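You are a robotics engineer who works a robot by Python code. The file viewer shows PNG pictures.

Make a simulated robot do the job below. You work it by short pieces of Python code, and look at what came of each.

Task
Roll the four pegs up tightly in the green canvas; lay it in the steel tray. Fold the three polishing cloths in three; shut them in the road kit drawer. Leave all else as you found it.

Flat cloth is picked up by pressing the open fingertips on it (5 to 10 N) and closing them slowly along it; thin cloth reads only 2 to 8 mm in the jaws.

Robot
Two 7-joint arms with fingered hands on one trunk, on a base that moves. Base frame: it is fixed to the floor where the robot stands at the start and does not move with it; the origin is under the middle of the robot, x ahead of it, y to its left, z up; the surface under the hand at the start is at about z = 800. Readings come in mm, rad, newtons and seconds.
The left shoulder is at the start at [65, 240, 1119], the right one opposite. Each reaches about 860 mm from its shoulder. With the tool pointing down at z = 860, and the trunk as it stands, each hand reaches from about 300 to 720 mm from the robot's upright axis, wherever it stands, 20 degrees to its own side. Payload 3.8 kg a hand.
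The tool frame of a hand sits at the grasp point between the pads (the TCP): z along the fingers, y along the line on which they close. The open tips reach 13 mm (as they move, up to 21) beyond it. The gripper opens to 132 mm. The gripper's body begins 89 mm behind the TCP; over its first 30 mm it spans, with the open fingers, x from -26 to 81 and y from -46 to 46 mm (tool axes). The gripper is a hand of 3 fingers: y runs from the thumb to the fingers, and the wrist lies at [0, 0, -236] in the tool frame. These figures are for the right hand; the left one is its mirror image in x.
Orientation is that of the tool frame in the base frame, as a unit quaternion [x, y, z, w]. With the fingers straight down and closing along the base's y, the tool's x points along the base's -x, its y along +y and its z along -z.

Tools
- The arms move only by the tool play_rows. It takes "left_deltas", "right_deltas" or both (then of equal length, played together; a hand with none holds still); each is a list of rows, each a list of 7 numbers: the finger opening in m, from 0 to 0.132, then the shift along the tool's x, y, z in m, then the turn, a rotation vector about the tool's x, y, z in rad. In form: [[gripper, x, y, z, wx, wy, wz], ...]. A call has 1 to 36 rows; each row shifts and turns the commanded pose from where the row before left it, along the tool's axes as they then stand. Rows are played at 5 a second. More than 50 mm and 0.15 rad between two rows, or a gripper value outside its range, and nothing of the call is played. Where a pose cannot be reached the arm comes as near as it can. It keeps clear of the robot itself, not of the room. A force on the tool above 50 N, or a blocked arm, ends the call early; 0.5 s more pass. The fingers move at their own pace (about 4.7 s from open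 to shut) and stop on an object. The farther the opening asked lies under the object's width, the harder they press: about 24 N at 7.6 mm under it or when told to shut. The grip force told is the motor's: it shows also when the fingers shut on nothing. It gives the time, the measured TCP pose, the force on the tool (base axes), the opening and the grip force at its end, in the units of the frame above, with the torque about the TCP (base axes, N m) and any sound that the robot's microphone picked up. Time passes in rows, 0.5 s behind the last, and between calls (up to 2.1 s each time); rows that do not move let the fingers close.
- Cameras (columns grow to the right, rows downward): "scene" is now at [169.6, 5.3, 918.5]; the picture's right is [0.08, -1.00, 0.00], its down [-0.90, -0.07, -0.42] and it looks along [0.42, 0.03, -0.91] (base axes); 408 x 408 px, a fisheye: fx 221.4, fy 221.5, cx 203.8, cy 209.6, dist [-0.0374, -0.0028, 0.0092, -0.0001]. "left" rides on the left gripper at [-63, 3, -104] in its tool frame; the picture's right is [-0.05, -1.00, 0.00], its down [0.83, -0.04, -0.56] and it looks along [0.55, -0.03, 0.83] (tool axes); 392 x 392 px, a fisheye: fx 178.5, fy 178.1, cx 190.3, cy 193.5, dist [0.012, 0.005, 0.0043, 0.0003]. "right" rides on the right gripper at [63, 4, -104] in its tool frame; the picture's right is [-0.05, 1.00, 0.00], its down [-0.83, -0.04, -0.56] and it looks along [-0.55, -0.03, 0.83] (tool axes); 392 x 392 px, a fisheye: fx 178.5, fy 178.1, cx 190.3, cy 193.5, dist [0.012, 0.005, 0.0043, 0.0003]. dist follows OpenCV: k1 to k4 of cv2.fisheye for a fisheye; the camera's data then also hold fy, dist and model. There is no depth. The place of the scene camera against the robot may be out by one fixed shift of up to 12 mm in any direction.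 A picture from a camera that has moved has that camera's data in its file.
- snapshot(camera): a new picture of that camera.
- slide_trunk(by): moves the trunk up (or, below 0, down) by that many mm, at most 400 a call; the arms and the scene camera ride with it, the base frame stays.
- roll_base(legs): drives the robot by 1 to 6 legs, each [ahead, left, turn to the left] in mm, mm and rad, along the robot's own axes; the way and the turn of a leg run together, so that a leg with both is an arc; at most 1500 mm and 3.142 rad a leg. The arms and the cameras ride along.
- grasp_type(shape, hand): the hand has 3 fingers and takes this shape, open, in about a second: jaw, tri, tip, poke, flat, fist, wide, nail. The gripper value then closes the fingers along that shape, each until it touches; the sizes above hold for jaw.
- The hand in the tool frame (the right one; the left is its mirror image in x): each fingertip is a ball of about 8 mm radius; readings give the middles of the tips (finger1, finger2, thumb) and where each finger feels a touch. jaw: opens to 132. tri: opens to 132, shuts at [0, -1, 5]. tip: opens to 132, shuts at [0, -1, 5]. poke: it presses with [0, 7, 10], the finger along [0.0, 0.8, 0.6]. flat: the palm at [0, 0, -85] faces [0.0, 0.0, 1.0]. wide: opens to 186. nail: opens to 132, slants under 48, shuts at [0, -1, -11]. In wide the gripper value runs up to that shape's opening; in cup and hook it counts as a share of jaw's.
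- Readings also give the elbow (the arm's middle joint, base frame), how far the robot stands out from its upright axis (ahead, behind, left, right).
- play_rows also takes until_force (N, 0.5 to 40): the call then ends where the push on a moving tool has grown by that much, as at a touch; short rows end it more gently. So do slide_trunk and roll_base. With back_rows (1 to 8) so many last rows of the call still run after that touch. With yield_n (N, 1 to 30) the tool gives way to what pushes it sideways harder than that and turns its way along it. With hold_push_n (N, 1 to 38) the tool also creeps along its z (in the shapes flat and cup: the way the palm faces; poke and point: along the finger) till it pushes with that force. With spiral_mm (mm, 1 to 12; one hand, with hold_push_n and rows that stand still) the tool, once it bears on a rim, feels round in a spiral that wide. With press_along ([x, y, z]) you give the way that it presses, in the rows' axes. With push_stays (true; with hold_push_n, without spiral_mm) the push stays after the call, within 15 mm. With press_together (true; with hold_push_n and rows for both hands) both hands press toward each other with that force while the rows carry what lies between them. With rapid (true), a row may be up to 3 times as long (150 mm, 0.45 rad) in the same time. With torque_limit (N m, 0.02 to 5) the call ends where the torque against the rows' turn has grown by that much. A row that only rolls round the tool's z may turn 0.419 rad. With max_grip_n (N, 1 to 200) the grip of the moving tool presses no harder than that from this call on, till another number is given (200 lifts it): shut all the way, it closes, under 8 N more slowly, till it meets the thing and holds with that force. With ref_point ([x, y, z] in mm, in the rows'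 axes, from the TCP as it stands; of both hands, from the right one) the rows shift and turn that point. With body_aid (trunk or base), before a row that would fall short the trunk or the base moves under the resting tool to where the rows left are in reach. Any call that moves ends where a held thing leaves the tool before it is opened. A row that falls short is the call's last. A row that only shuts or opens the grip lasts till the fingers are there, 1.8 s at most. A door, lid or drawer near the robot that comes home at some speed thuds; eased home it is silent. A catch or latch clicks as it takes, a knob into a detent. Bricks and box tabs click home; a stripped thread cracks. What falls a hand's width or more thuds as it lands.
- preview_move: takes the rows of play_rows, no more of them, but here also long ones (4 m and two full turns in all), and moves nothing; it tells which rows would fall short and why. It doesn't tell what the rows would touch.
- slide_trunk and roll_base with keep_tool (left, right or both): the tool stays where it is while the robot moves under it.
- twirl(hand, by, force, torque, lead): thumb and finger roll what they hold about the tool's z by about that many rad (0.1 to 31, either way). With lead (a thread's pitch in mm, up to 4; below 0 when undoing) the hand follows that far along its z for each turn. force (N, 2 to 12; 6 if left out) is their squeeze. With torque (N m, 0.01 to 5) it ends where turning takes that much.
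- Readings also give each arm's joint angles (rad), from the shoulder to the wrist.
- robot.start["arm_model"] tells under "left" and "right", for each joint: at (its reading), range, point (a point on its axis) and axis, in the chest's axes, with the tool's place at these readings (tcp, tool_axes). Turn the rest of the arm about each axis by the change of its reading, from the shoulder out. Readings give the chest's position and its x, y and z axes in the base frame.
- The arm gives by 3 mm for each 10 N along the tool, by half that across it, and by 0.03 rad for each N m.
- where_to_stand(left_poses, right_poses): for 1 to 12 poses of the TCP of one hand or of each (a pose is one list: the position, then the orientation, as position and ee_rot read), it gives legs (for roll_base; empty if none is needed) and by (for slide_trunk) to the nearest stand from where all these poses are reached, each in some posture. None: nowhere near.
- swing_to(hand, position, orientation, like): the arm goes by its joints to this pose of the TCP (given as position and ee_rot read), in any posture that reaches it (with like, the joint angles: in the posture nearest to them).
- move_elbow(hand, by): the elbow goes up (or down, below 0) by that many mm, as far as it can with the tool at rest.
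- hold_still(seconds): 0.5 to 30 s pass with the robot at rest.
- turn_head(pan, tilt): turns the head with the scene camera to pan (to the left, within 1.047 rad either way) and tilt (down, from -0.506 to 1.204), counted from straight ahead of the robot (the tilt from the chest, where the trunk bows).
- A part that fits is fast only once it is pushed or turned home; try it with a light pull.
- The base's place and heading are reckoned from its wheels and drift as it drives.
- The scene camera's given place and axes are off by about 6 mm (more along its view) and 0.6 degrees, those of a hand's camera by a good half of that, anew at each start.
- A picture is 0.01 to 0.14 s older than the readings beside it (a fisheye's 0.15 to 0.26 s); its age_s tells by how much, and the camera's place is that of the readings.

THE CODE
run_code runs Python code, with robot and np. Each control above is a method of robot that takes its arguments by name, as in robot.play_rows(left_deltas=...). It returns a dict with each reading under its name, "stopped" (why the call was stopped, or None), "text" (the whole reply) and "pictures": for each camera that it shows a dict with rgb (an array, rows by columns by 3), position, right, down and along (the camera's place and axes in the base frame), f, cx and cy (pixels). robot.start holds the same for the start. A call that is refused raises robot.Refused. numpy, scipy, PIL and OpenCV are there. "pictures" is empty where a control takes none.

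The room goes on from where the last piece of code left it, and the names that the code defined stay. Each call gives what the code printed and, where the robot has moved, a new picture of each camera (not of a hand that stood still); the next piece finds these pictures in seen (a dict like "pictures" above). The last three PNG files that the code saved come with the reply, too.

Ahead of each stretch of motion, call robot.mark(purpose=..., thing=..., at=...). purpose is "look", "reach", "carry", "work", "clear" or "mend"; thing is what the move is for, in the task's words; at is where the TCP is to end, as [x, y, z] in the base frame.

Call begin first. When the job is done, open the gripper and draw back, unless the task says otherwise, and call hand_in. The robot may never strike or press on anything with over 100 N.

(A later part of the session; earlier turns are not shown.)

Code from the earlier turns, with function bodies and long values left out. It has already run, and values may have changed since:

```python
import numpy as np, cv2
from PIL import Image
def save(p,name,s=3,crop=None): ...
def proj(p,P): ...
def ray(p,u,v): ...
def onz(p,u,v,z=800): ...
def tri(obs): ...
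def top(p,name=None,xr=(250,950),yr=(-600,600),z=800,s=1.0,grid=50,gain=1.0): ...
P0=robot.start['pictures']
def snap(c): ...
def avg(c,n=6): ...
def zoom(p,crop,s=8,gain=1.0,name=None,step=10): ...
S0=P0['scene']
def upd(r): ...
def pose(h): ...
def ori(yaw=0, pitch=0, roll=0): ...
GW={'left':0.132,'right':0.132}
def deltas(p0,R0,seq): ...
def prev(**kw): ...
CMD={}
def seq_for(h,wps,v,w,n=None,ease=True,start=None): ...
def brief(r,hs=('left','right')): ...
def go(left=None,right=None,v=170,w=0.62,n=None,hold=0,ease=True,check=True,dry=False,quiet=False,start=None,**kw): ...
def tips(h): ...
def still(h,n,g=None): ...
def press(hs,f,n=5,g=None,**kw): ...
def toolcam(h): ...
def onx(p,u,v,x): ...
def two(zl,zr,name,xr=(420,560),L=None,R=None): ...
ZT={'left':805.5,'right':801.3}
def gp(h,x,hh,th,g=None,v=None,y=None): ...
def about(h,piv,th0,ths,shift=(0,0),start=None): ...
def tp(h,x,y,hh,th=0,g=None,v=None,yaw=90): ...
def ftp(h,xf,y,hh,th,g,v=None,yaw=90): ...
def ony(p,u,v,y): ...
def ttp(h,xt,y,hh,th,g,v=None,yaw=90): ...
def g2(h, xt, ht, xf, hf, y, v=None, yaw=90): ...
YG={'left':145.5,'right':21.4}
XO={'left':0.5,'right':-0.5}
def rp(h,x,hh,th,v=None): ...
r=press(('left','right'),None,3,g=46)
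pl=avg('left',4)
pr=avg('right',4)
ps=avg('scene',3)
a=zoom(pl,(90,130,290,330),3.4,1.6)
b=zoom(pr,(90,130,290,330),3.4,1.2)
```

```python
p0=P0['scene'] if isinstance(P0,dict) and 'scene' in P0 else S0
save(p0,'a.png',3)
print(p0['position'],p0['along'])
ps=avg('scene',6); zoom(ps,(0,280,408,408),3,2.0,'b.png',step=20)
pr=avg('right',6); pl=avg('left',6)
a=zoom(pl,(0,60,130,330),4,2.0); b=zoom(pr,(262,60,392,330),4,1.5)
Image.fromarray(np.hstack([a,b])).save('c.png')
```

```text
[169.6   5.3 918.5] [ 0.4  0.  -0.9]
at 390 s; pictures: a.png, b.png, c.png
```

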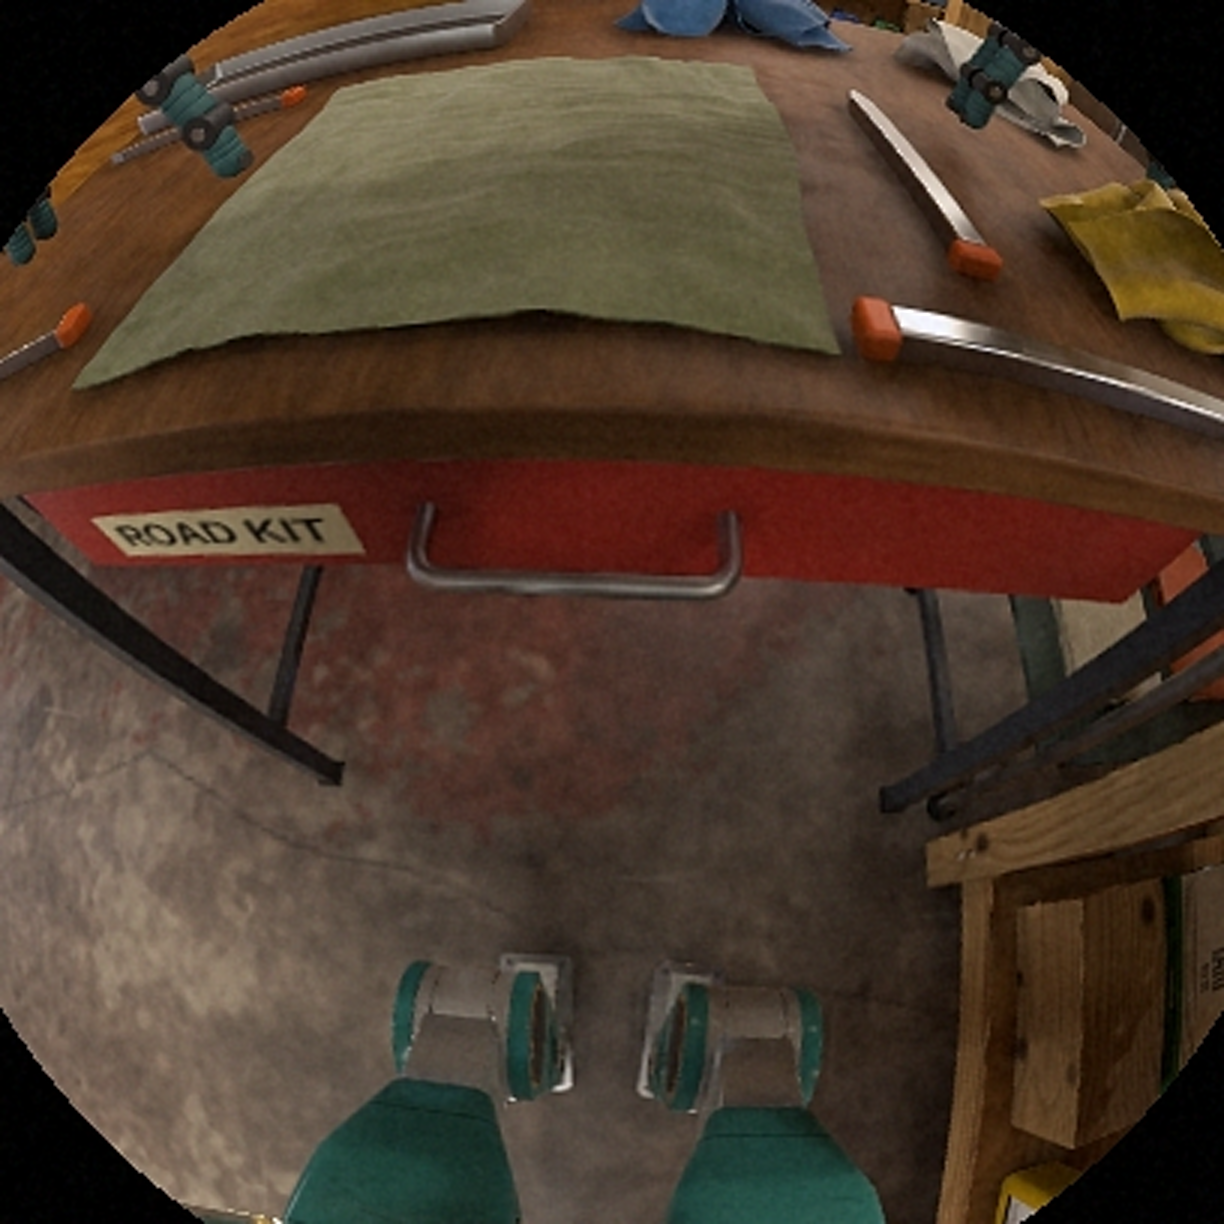

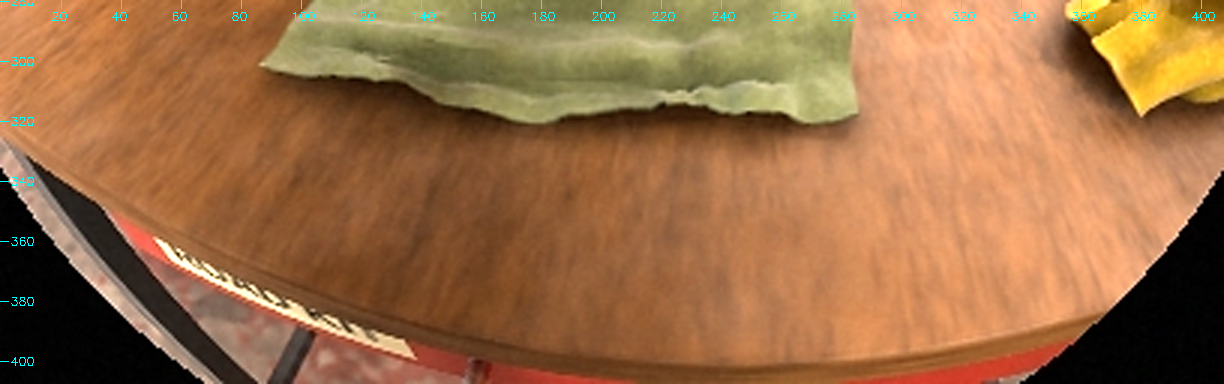

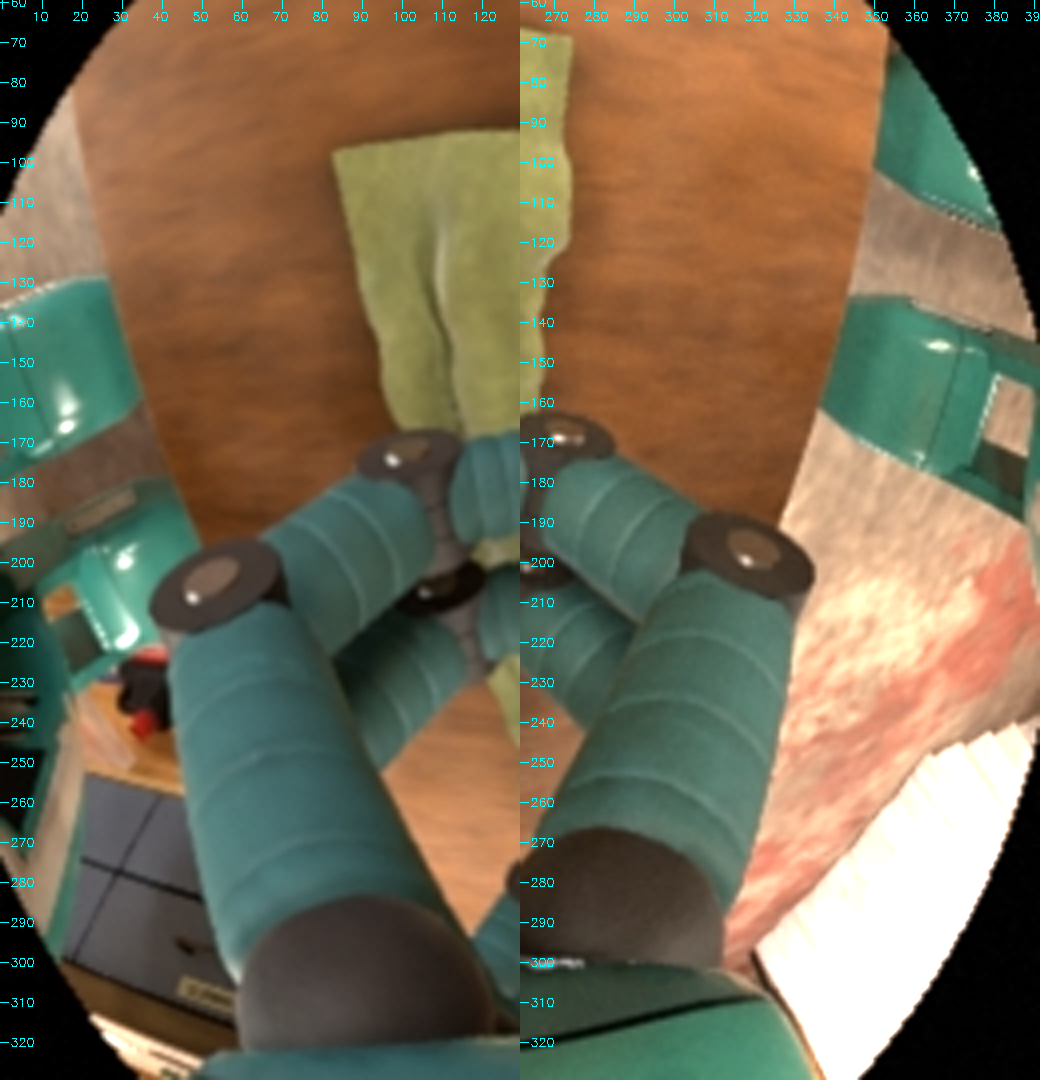

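```python
for u,v in [(20,100),(28,135),(40,165),(48,190)]: print('L edge',np.round(onz(pl,u,v,804.5),1))
for u,v in [(350,95),(344,130),(336,163),(327,190)]: print('R edge',np.round(onz(pr,u,v,801.3),1))
def ontoolx(p,h,u,v,x):
    P,Rr=pose(h); o=Rr.inv().apply(p['position']-P); d=Rr.inv().apply(ray(p,u,v)); return o+d*(x-o[0])/d[0]
print('L fDIP',ontoolx(pl,'left',101,174,-21),'fPIP',ontoolx(pl,'left',52,205,-22),'tDIP',ontoolx(pl,'left',274,193,-9),'tPIP',ontoolx(pl,'left',313,228,-10))
print('R fDIP',ontoolx(pr,'right',272,169,21),'fPIP',ontoolx(pr,'right',320,198,22),'tDIP',ontoolx(pr,'right',107,189,9),'tPIP',ontoolx(pr,'right',70,221,10))
# drawer front and handle in the start picture
for nm,u,v in [('edge top',200,137),('edge bottom',200,153),('face bottom',110,188),('face bottom',330,197)]: print(nm,np.round(onx(p0,u,v,290),1),np.round(onz(p0,u,v,803),1))
print(np.round(onx(p0,143,169,292),1),np.round(onx(p0,243,172,292),1))
top(ps,'a.png',xr=(620,900),yr=(60,520),z=822,s=2.4,grid=20,gain=1.4)
def P7(p,Rr): return list(map(float,p))+list(map(float,Rr.as_quat()))
print(robot.where_to_stand(left_poses=[P7([730,355,815],ori(90,0)),P7([770,355,890],ori(90,-10))],right_poses=[P7([730,230,810],ori(90,0)),P7([770,230,885],ori(90,-10))])['text'])
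```

```text
L edge [286.9 218.9 804.5]
L edge [288.4 175.1 804.5]
L edge [295.3 134.1 804.5]
L edge [293.7  96.2 804.5]
R edge [308.6 -53.4 801.3]
R edge [308.4 -12.6 801.3]
R edge [307.7  29.3 801.3]
R edge [307.8  68.3 801.3]
L fDIP [-21.   49.2 -24.6] fPIP [-22.   60.9 -55.1] tDIP [ -9.  -52.5 -17.4] tPIP [-10.  -62.7 -50.6]
R fDIP [ 21.   46.5 -18.1] fPIP [ 22.   58.8 -49. ] tDIP [  9.  -53.9 -11.9] tPIP [ 10.  -63.9 -44.3]
edge top [290.   17.7 791.9] [279.4  16.6 803. ]
edge bottom [290.   18.  771.8] [264.4  15.3 803. ]
face bottom [290.  129.9 701.2] [233.6  71.5 803. ]
face bottom [ 290.  -134.3  718. ] [239.  -75.1 803. ]
[292.   76.6 740.7] [292.  -22.8 745.4]
legs: [[225.0, 75.0, 0.0], [0.0, 0.0, 0.262]]
by: 0.0
at 390 s; pictures: scene, a.png
```

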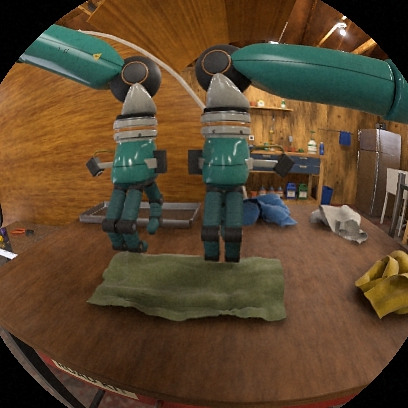

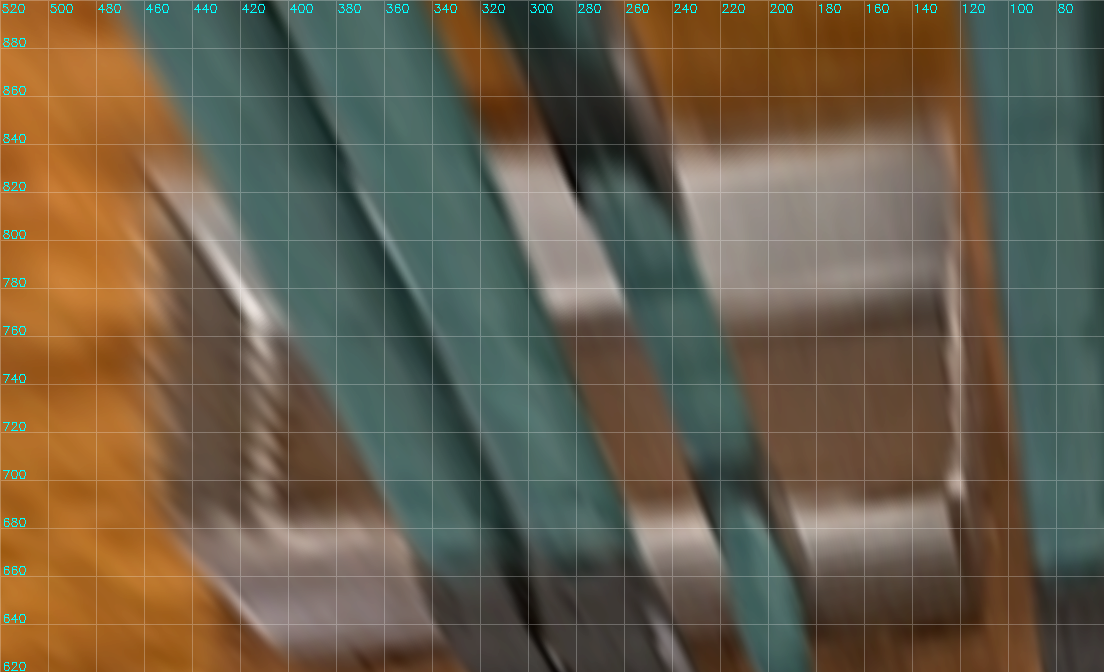

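```python
for h in YG: r=upd(robot.grasp_type(shape='jaw',hand=h)); GW[h]=r[h+'_width']/1000
robot.mark(purpose='mend',thing='the tail of the green canvas, to reopen the outer wrap',at=[419,146,836])
r=go(left=[([440,146,862],ori(90,0),24,30),ftp('left',398,146,30,-0.3,24,25)],right=[([448,22,857],ori(90,0),18,24),ftp('right',415,22,30,0.3,18,20)],hold=3)
print(tips('left'),tips('right'))
pl=avg('left',4); pr=avg('right',4); ps=avg('scene',3)
two(812,808,'a.png',xr=(370,540),L=pl,R=pr)
```

```text
left p [418.2 146.5 840.8] z [-0.0, -0.0, -1.0] y [-1.0, 0.0, 0.0] F [0.0, 0.2, -0.2] w 23.8 g 0.0 q [2.21, 1.04, -2.04, 2.09, -1.45, 0.96, 1.36]
right p [432.6  21.7 837.4] z [-0.01, 0.0, -1.0] y [-1.0, -0.01, 0.01] F [0.6, -0.5, -0.2] w 17.9 g 0.1 q [1.67, 0.55, -1.22, 1.72, 1.4, -1.6, -1.64]
t 395.7 stopped None ['left_mean force: [0.11, 0.25, -0.19]', 'right_mean force: [0.18, -0.34, -0.36]', "left joints allow a turn about the tool's z of: [4.363, -1.745]", "right joints allow a turn about the tool's z of: [4.712, -1.396]"]
[[397.8 158.4 836. ]
 [399.1 133.9 835.3]
 [439.4 146.4 836.4]] [[414.9   9.8 832.9]
 [415.7  34.2 832.4]
 [451.   21.4 832.7]]
at 396 s; pictures: scene, right, left, a.png
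```

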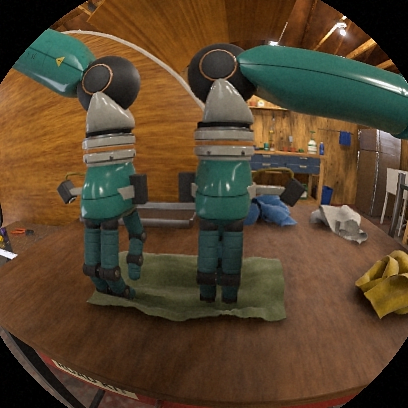

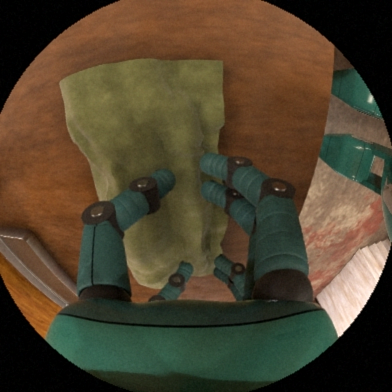

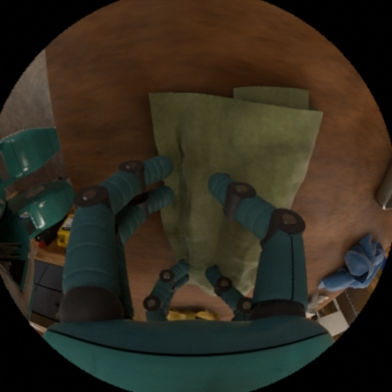

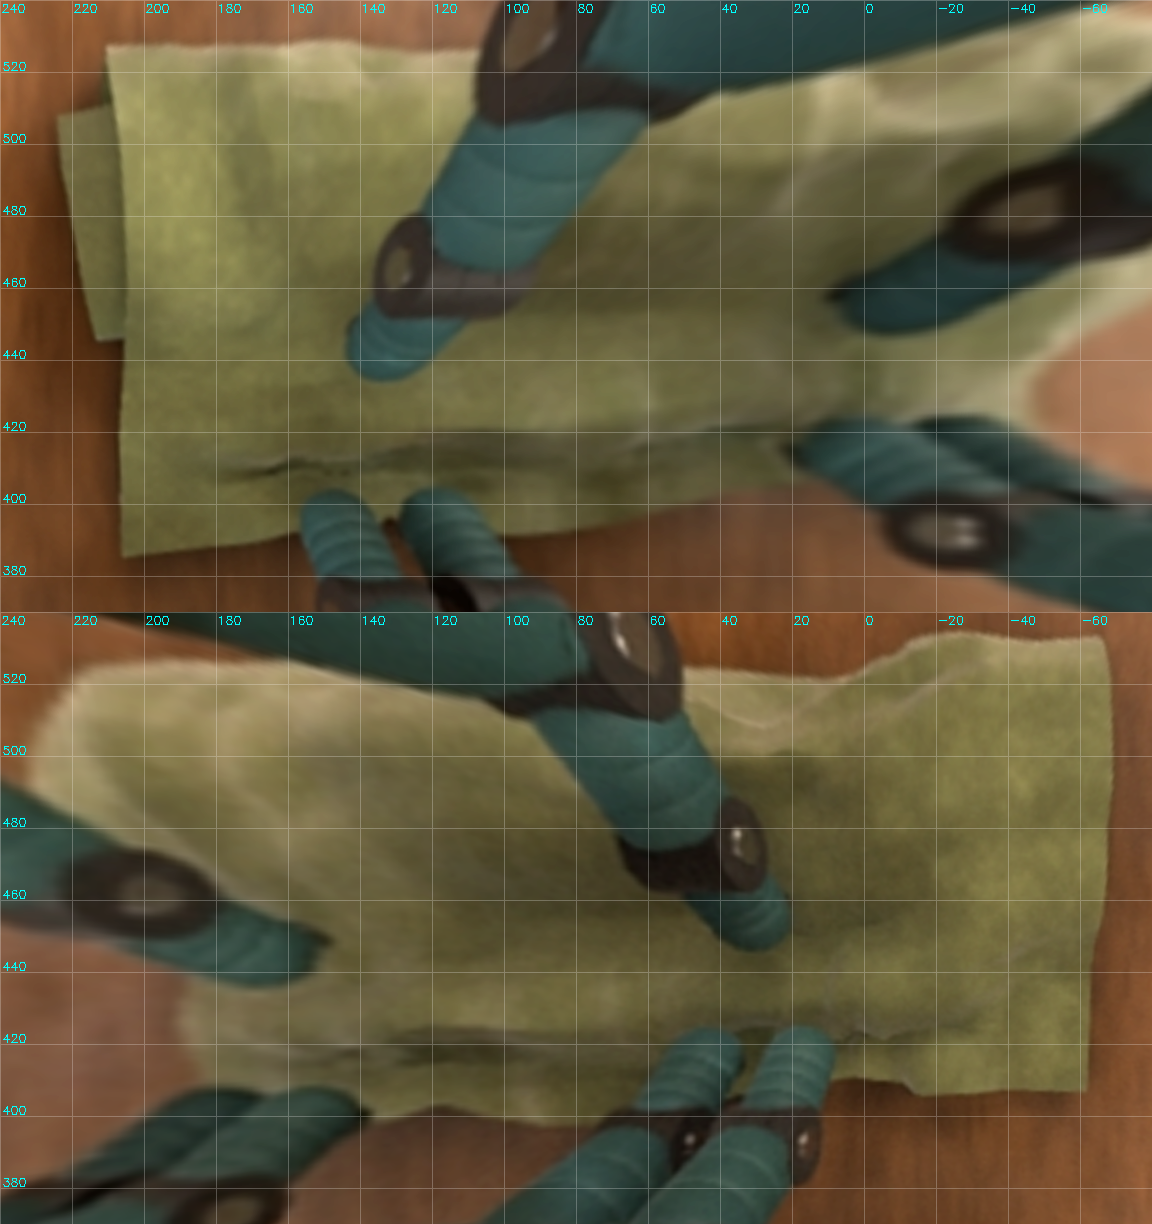

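```python
r=go(left=[([419,146,822.5],ori(90,-0.3),23)],right=[([428.5,22,818],ori(90,0.3),17)],v=40,quiet=True)
r=press(('left','right'),7,6)
rl=[[g,0,s,0,w,0,0] for g,s,w in ((0.019,-0.002,0),(0.015,-0.002,0),(0.012,-0.0015,0),(0.012,0,0),(0,0,0),(0,0,0))]
rr=[[g,0,s,0,w,0,0] for g,s,w in ((0.017,0,-0.005),(0.014,-0.0015,-0.01),(0.012,-0.001,-0.01),(0.012,0,-0.01),(0,0,0),(0,0,0))]
r=upd(robot.play_rows(left_deltas=rl,right_deltas=rr,hold_push_n=7,max_grip_n=9)); brief(r); GW['left']=GW['right']=0
print(tips('left'),tips('right'))
pl=avg('left',3); pr=avg('right',3)
a=zoom(pl,(110,70,280,260),3.6,1.5); b=zoom(pr,(100,50,270,240),3.6,1.1)
Image.fromarray(np.hstack([a,b])).save('b.png')
```

```text
left p [418.8 145.9 818.9] z [0.01, -0.0, -1.0] y [-1.0, 0.0, -0.01] F [-0.8, 2.1, 8.3] w 23.0 g 0.1 q [2.16, 1.01, -2.05, 2.07, -1.51, 0.93, 1.39]
right p [428.6  22.1 815.5] z [-0.0, 0.0, -1.0] y [-1.0, 0.0, 0.0] F [0.3, -1.0, 7.2] w 15.7 g 0.0 q [1.64, 0.54, -1.24, 1.72, 1.35, -1.58, -1.63]
t 398.8 stopped None ['left_mean force: [-0.51, 1.38, 5.98]', 'right_mean force: [0.28, -1.2, 6.47]', 'right_touch: [-, -, [2.9, -18.1, 15.9]]', "left joints allow a turn about the tool's z of: [4.363, -1.571]", "right joints allow a turn about the tool's z of: [4.712, -1.396]"]
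left p [423.8 145.6 816.6] z [0.01, -0.0, -1.0] y [-1.0, 0.0, -0.01] F [-1.4, 0.0, 8.0] w 7.6 g 8.4 q [2.15, 1.01, -2.05, 2.05, -1.51, 0.92, 1.38]
right p [430.1  22.5 812.5] z [-0.04, 0.0, -1.0] y [-1.0, -0.0, 0.04] F [-1.1, 0.4, 6.6] w 8.7 g 8.9 q [1.63, 0.53, -1.24, 1.68, 1.38, -1.58, -1.66]
t 400.9 stopped None ['left_mean force: [-1.35, 0.14, 7.48]', 'right_mean force: [-0.46, 0.42, 7.17]', "left joints allow a turn about the tool's z of: [4.363, -1.571]", "right joints allow a turn about the tool's z of: [4.712, -1.222]"]
[[417.2 158.1 813. ]
 [416.8 133.9 813.7]
 [431.3 145.3 816.4]] [[422.6  11.3 809.9]
 [422.2  34.9 809.4]
 [436.   22.2 810.9]]
at 401 s; pictures: scene, right, left, b.png
```

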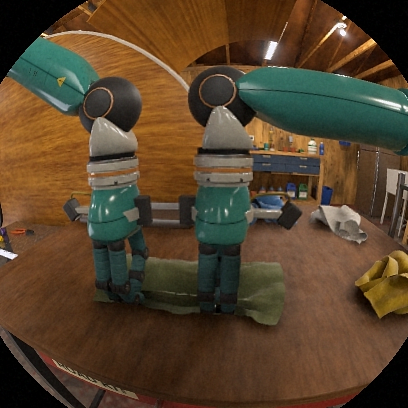

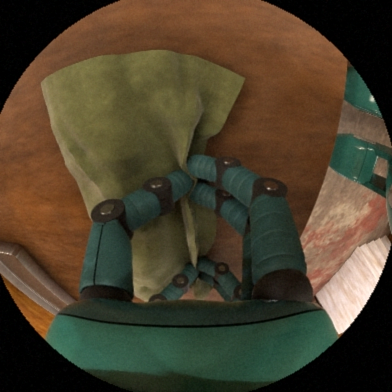

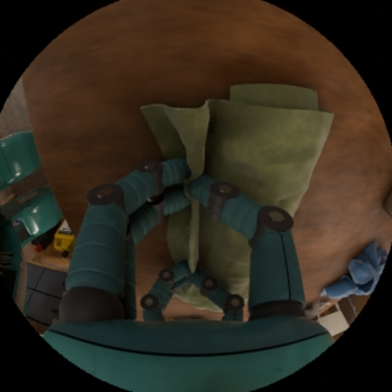

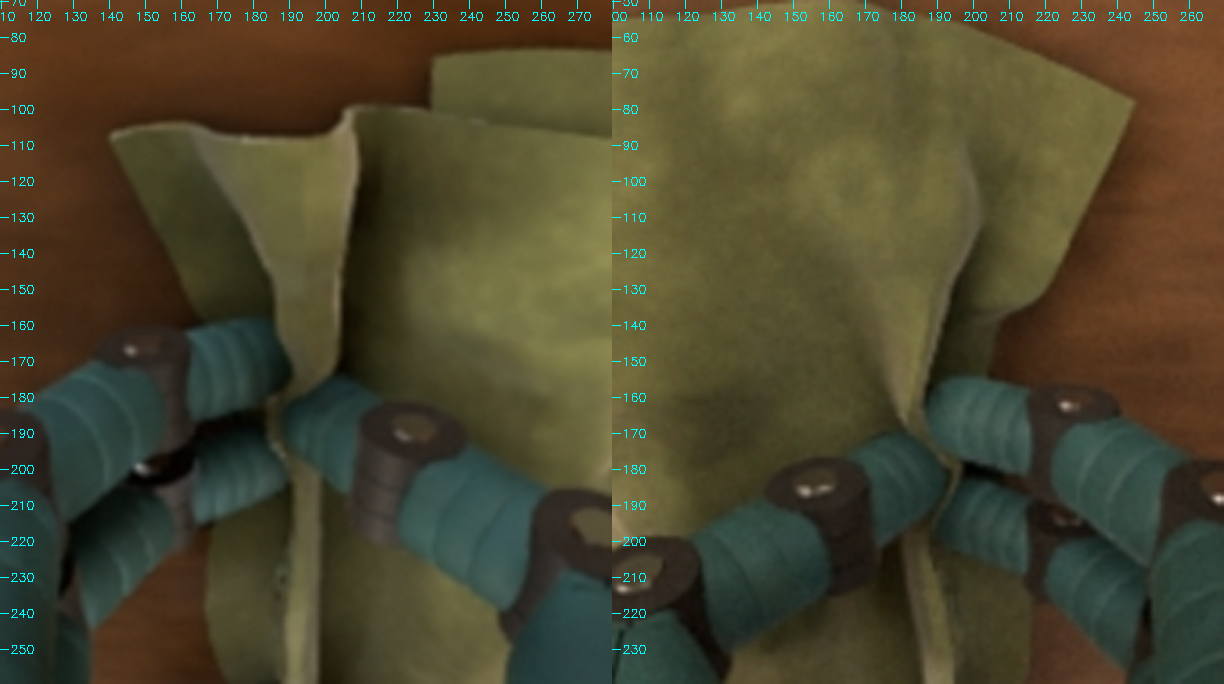

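```python
robot.mark(purpose='mend',thing='the outer wrap of the canvas, laid back',at=[574,146,828])
path=[(430,42,0),(458,74,0),(505,92,0),(555,82,0),(582,60,0),(579,34,0),(574,16,0)]
L=[tp('left',x,146,hh+3,th) for x,hh,th in path]
R=[tp('right',x+2,22,hh+1,th) for x,hh,th in path]
r=go(left=L,right=R,v=110,hold=1)
pl=avg('left',4); pr=avg('right',4); ps=avg('scene',3)
two(815,811,'a.png',xr=(440,620),L=pl,R=pr)
zoom(ps,(80,210,300,310),6,1.4,'c.png')
```

```text
left p [574.9 146.5 824.7] z [-0.0, 0.0, -1.0] y [-1.0, -0.01, 0.0] F [0.0, -2.1, -0.2] w 3.6 g 9.3 q [2.03, 0.82, -1.91, 1.37, -1.23, 1.1, 0.85]
right p [577.1  21.5 818.7] z [-0.0, -0.0, -1.0] y [-1.0, 0.0, 0.0] F [0.4, 2.3, -0.4] w 5.9 g 8.3 q [1.74, 0.36, -1.22, 0.98, 1.4, -1.52, -2.16]
t 404.2 stopped None ["left joints allow a turn about the tool's z of: [3.84, -2.443]", "right joints allow a turn about the tool's z of: [5.236, -0.698]"]
at 404 s; pictures: scene, right, left, a.png, c.png
```

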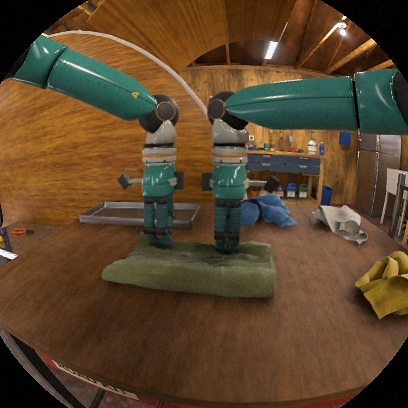

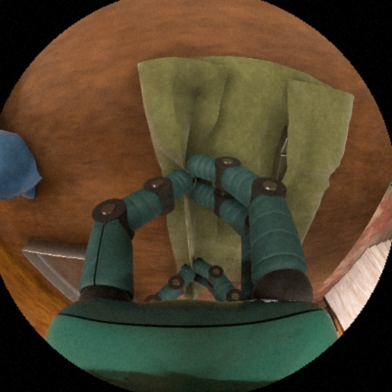

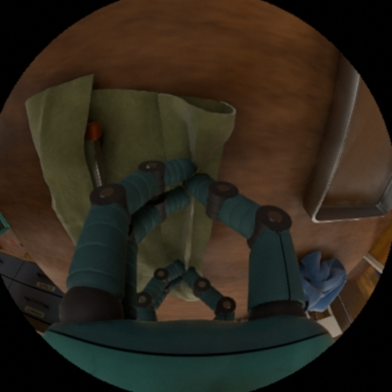

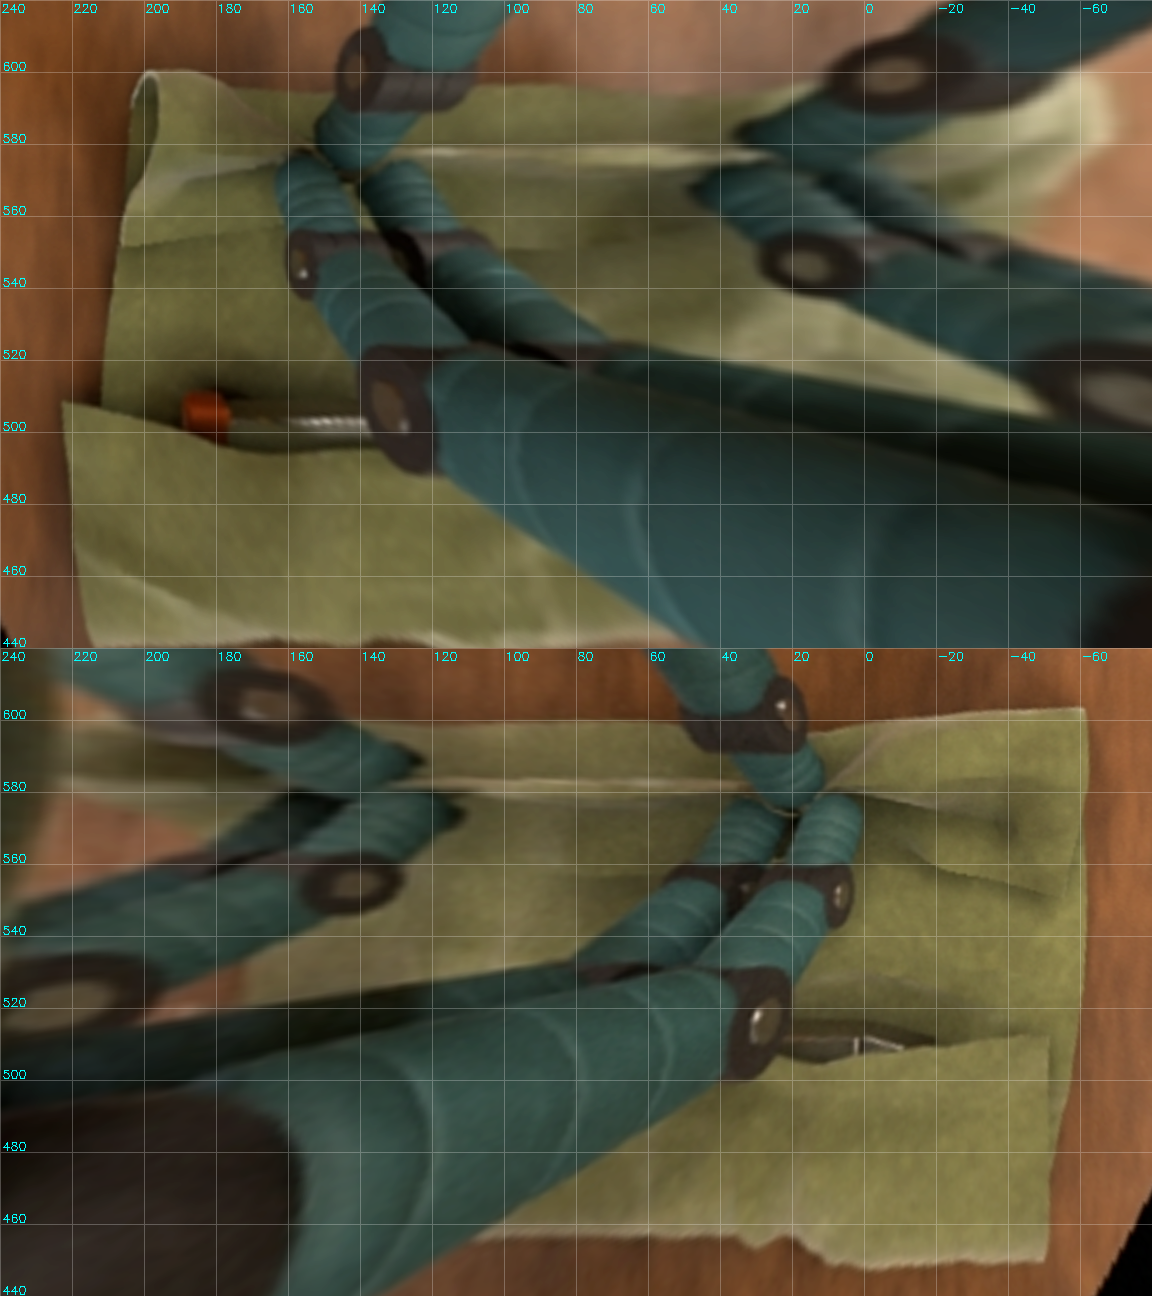

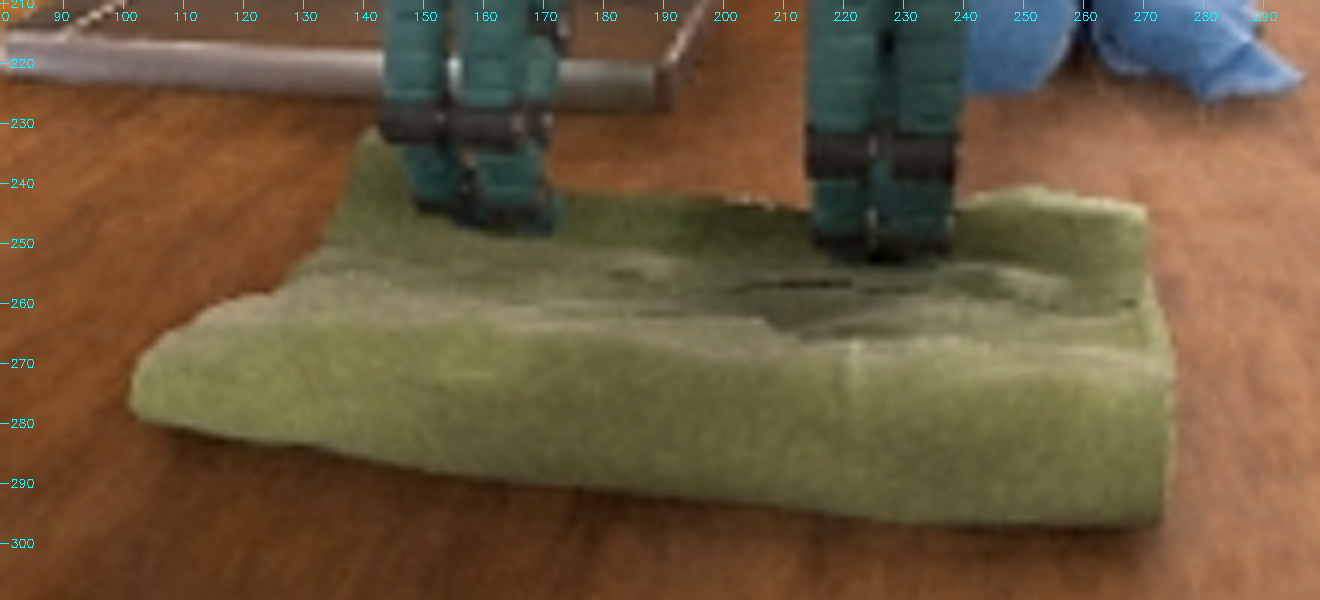

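```python
print(GW,CMD,ZT,YG)
ps=avg('scene',3); pl=avg('left',3); pr=avg('right',3)
save(ps,'s.png',2.4); save(pl,'l.png',2.4); save(pr,'r.png',2.4)
```

```text
{'left': 0, 'right': 0} {'left': (array([574., 146., 829.]), Rotation.from_matrix(array([[-0., -1.,  0.],
                            [-1.,  0.,  0.],
                            [-0.,  0., -1.]]))), 'right': (array([576. ,  22. , 822.8]), Rotation.from_matrix(array([[-0., -1.,  0.],
                            [-1.,  0.,  0.],
                            [-0.,  0., -1.]])))} {'left': 805.5, 'right': 801.3} {'left': 145.5, 'right': 21.4}
at 404 s; pictures: s.png, l.png, r.png
```

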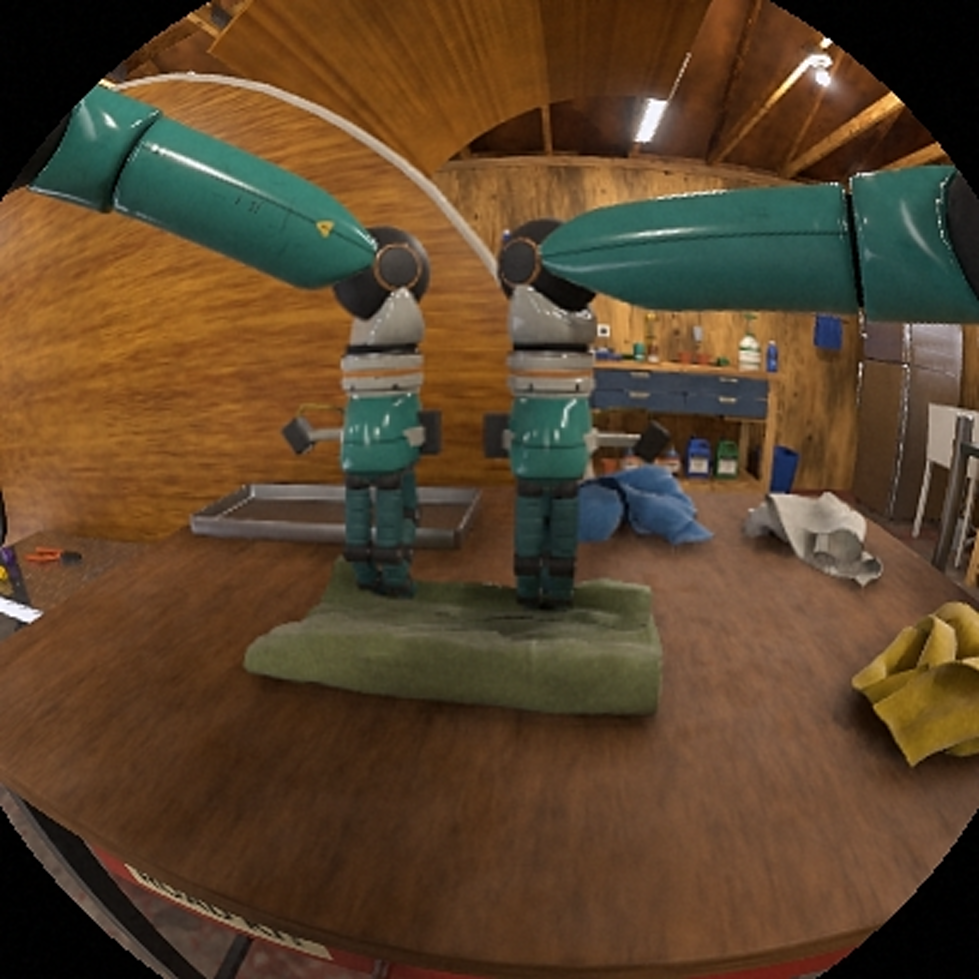

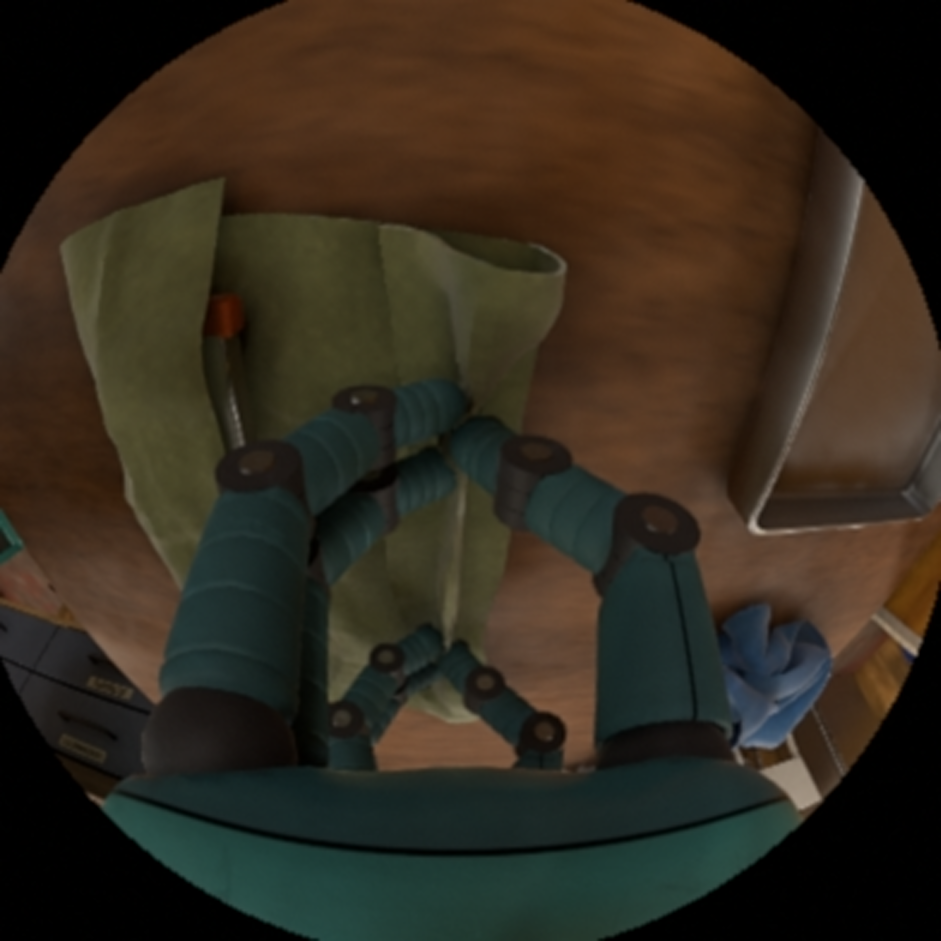

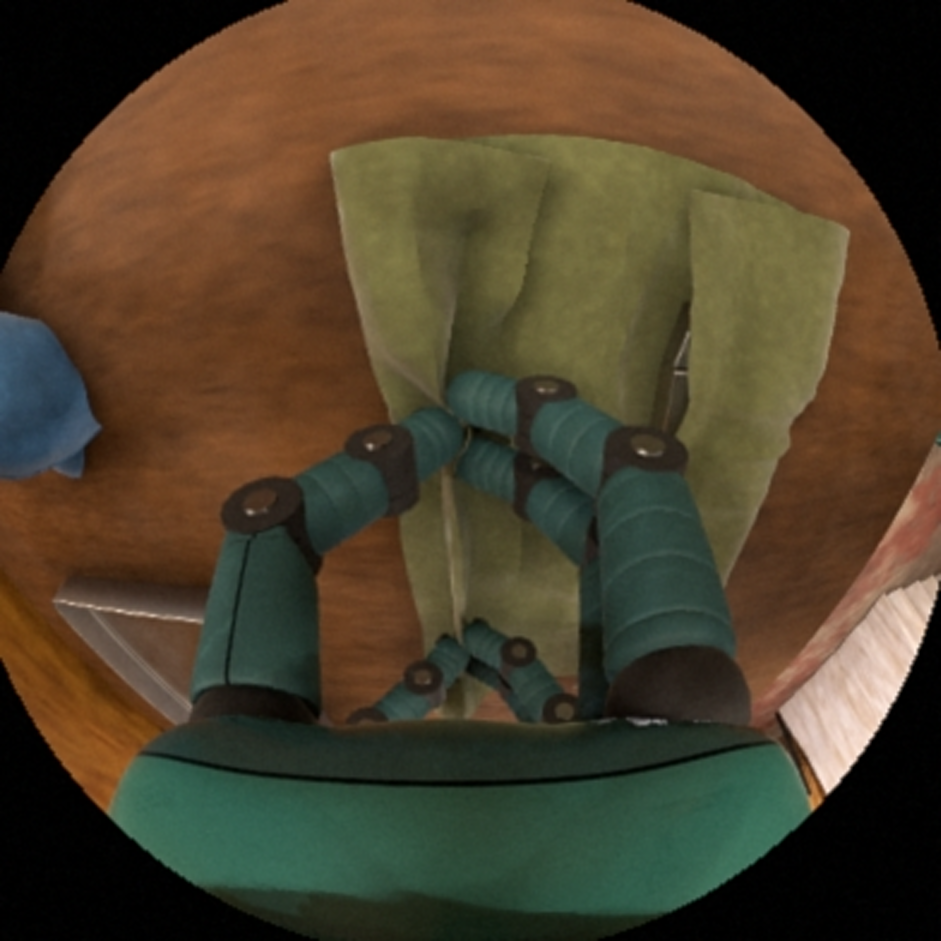

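```python
robot.mark(purpose='clear',thing='green canvas',at=[574,146,850])
r=go(left=[((574,146,827),None,14),((574,146,830),None,24)],right=[((576,22,821),None,14),((576,22,824),None,24)],n=5,quiet=True)
robot.mark(purpose='reach',thing='pegs in the green canvas',at=[482,146,850])
r=go(left=[tp('left',572,146,45,0,34),tp('left',530,146,58,0,60),tp('left',480,146,46,0,78)],right=[tp('right',574,22,45,0,34),tp('right',534,22,58,0,60),tp('right',487,22,46,0,78)],v=90)
pl=avg('left',4); pr=avg('right',4); ps=avg('scene',4)
two(819,815,'t.png',xr=(420,620),L=pl,R=pr); save(pl,'l.png',2.4); save(pr,'r.png',2.4)
```

```text
left p [480.7 146.3 856.5] z [-0.0, 0.01, -1.0] y [-1.0, 0.0, 0.0] F [0.2, 0.2, -0.2] w 77.3 g 0.0 q [2.17, 1.0, -1.97, 1.84, -1.32, 1.04, 1.14]
right p [487.   21.8 851.4] z [-0.0, -0.0, -1.0] y [-1.0, 0.01, 0.0] F [0.3, -0.3, -0.5] w 77.3 g 0.0 q [1.7, 0.51, -1.18, 1.51, 1.4, -1.62, -1.8]
t 408.5 stopped None ["left joints allow a turn about the tool's z of: [4.189, -2.094]", "right joints allow a turn about the tool's z of: [4.887, -1.222]"]
at 408 s; pictures: scene, right, left, t.png, l.png, r.png
```

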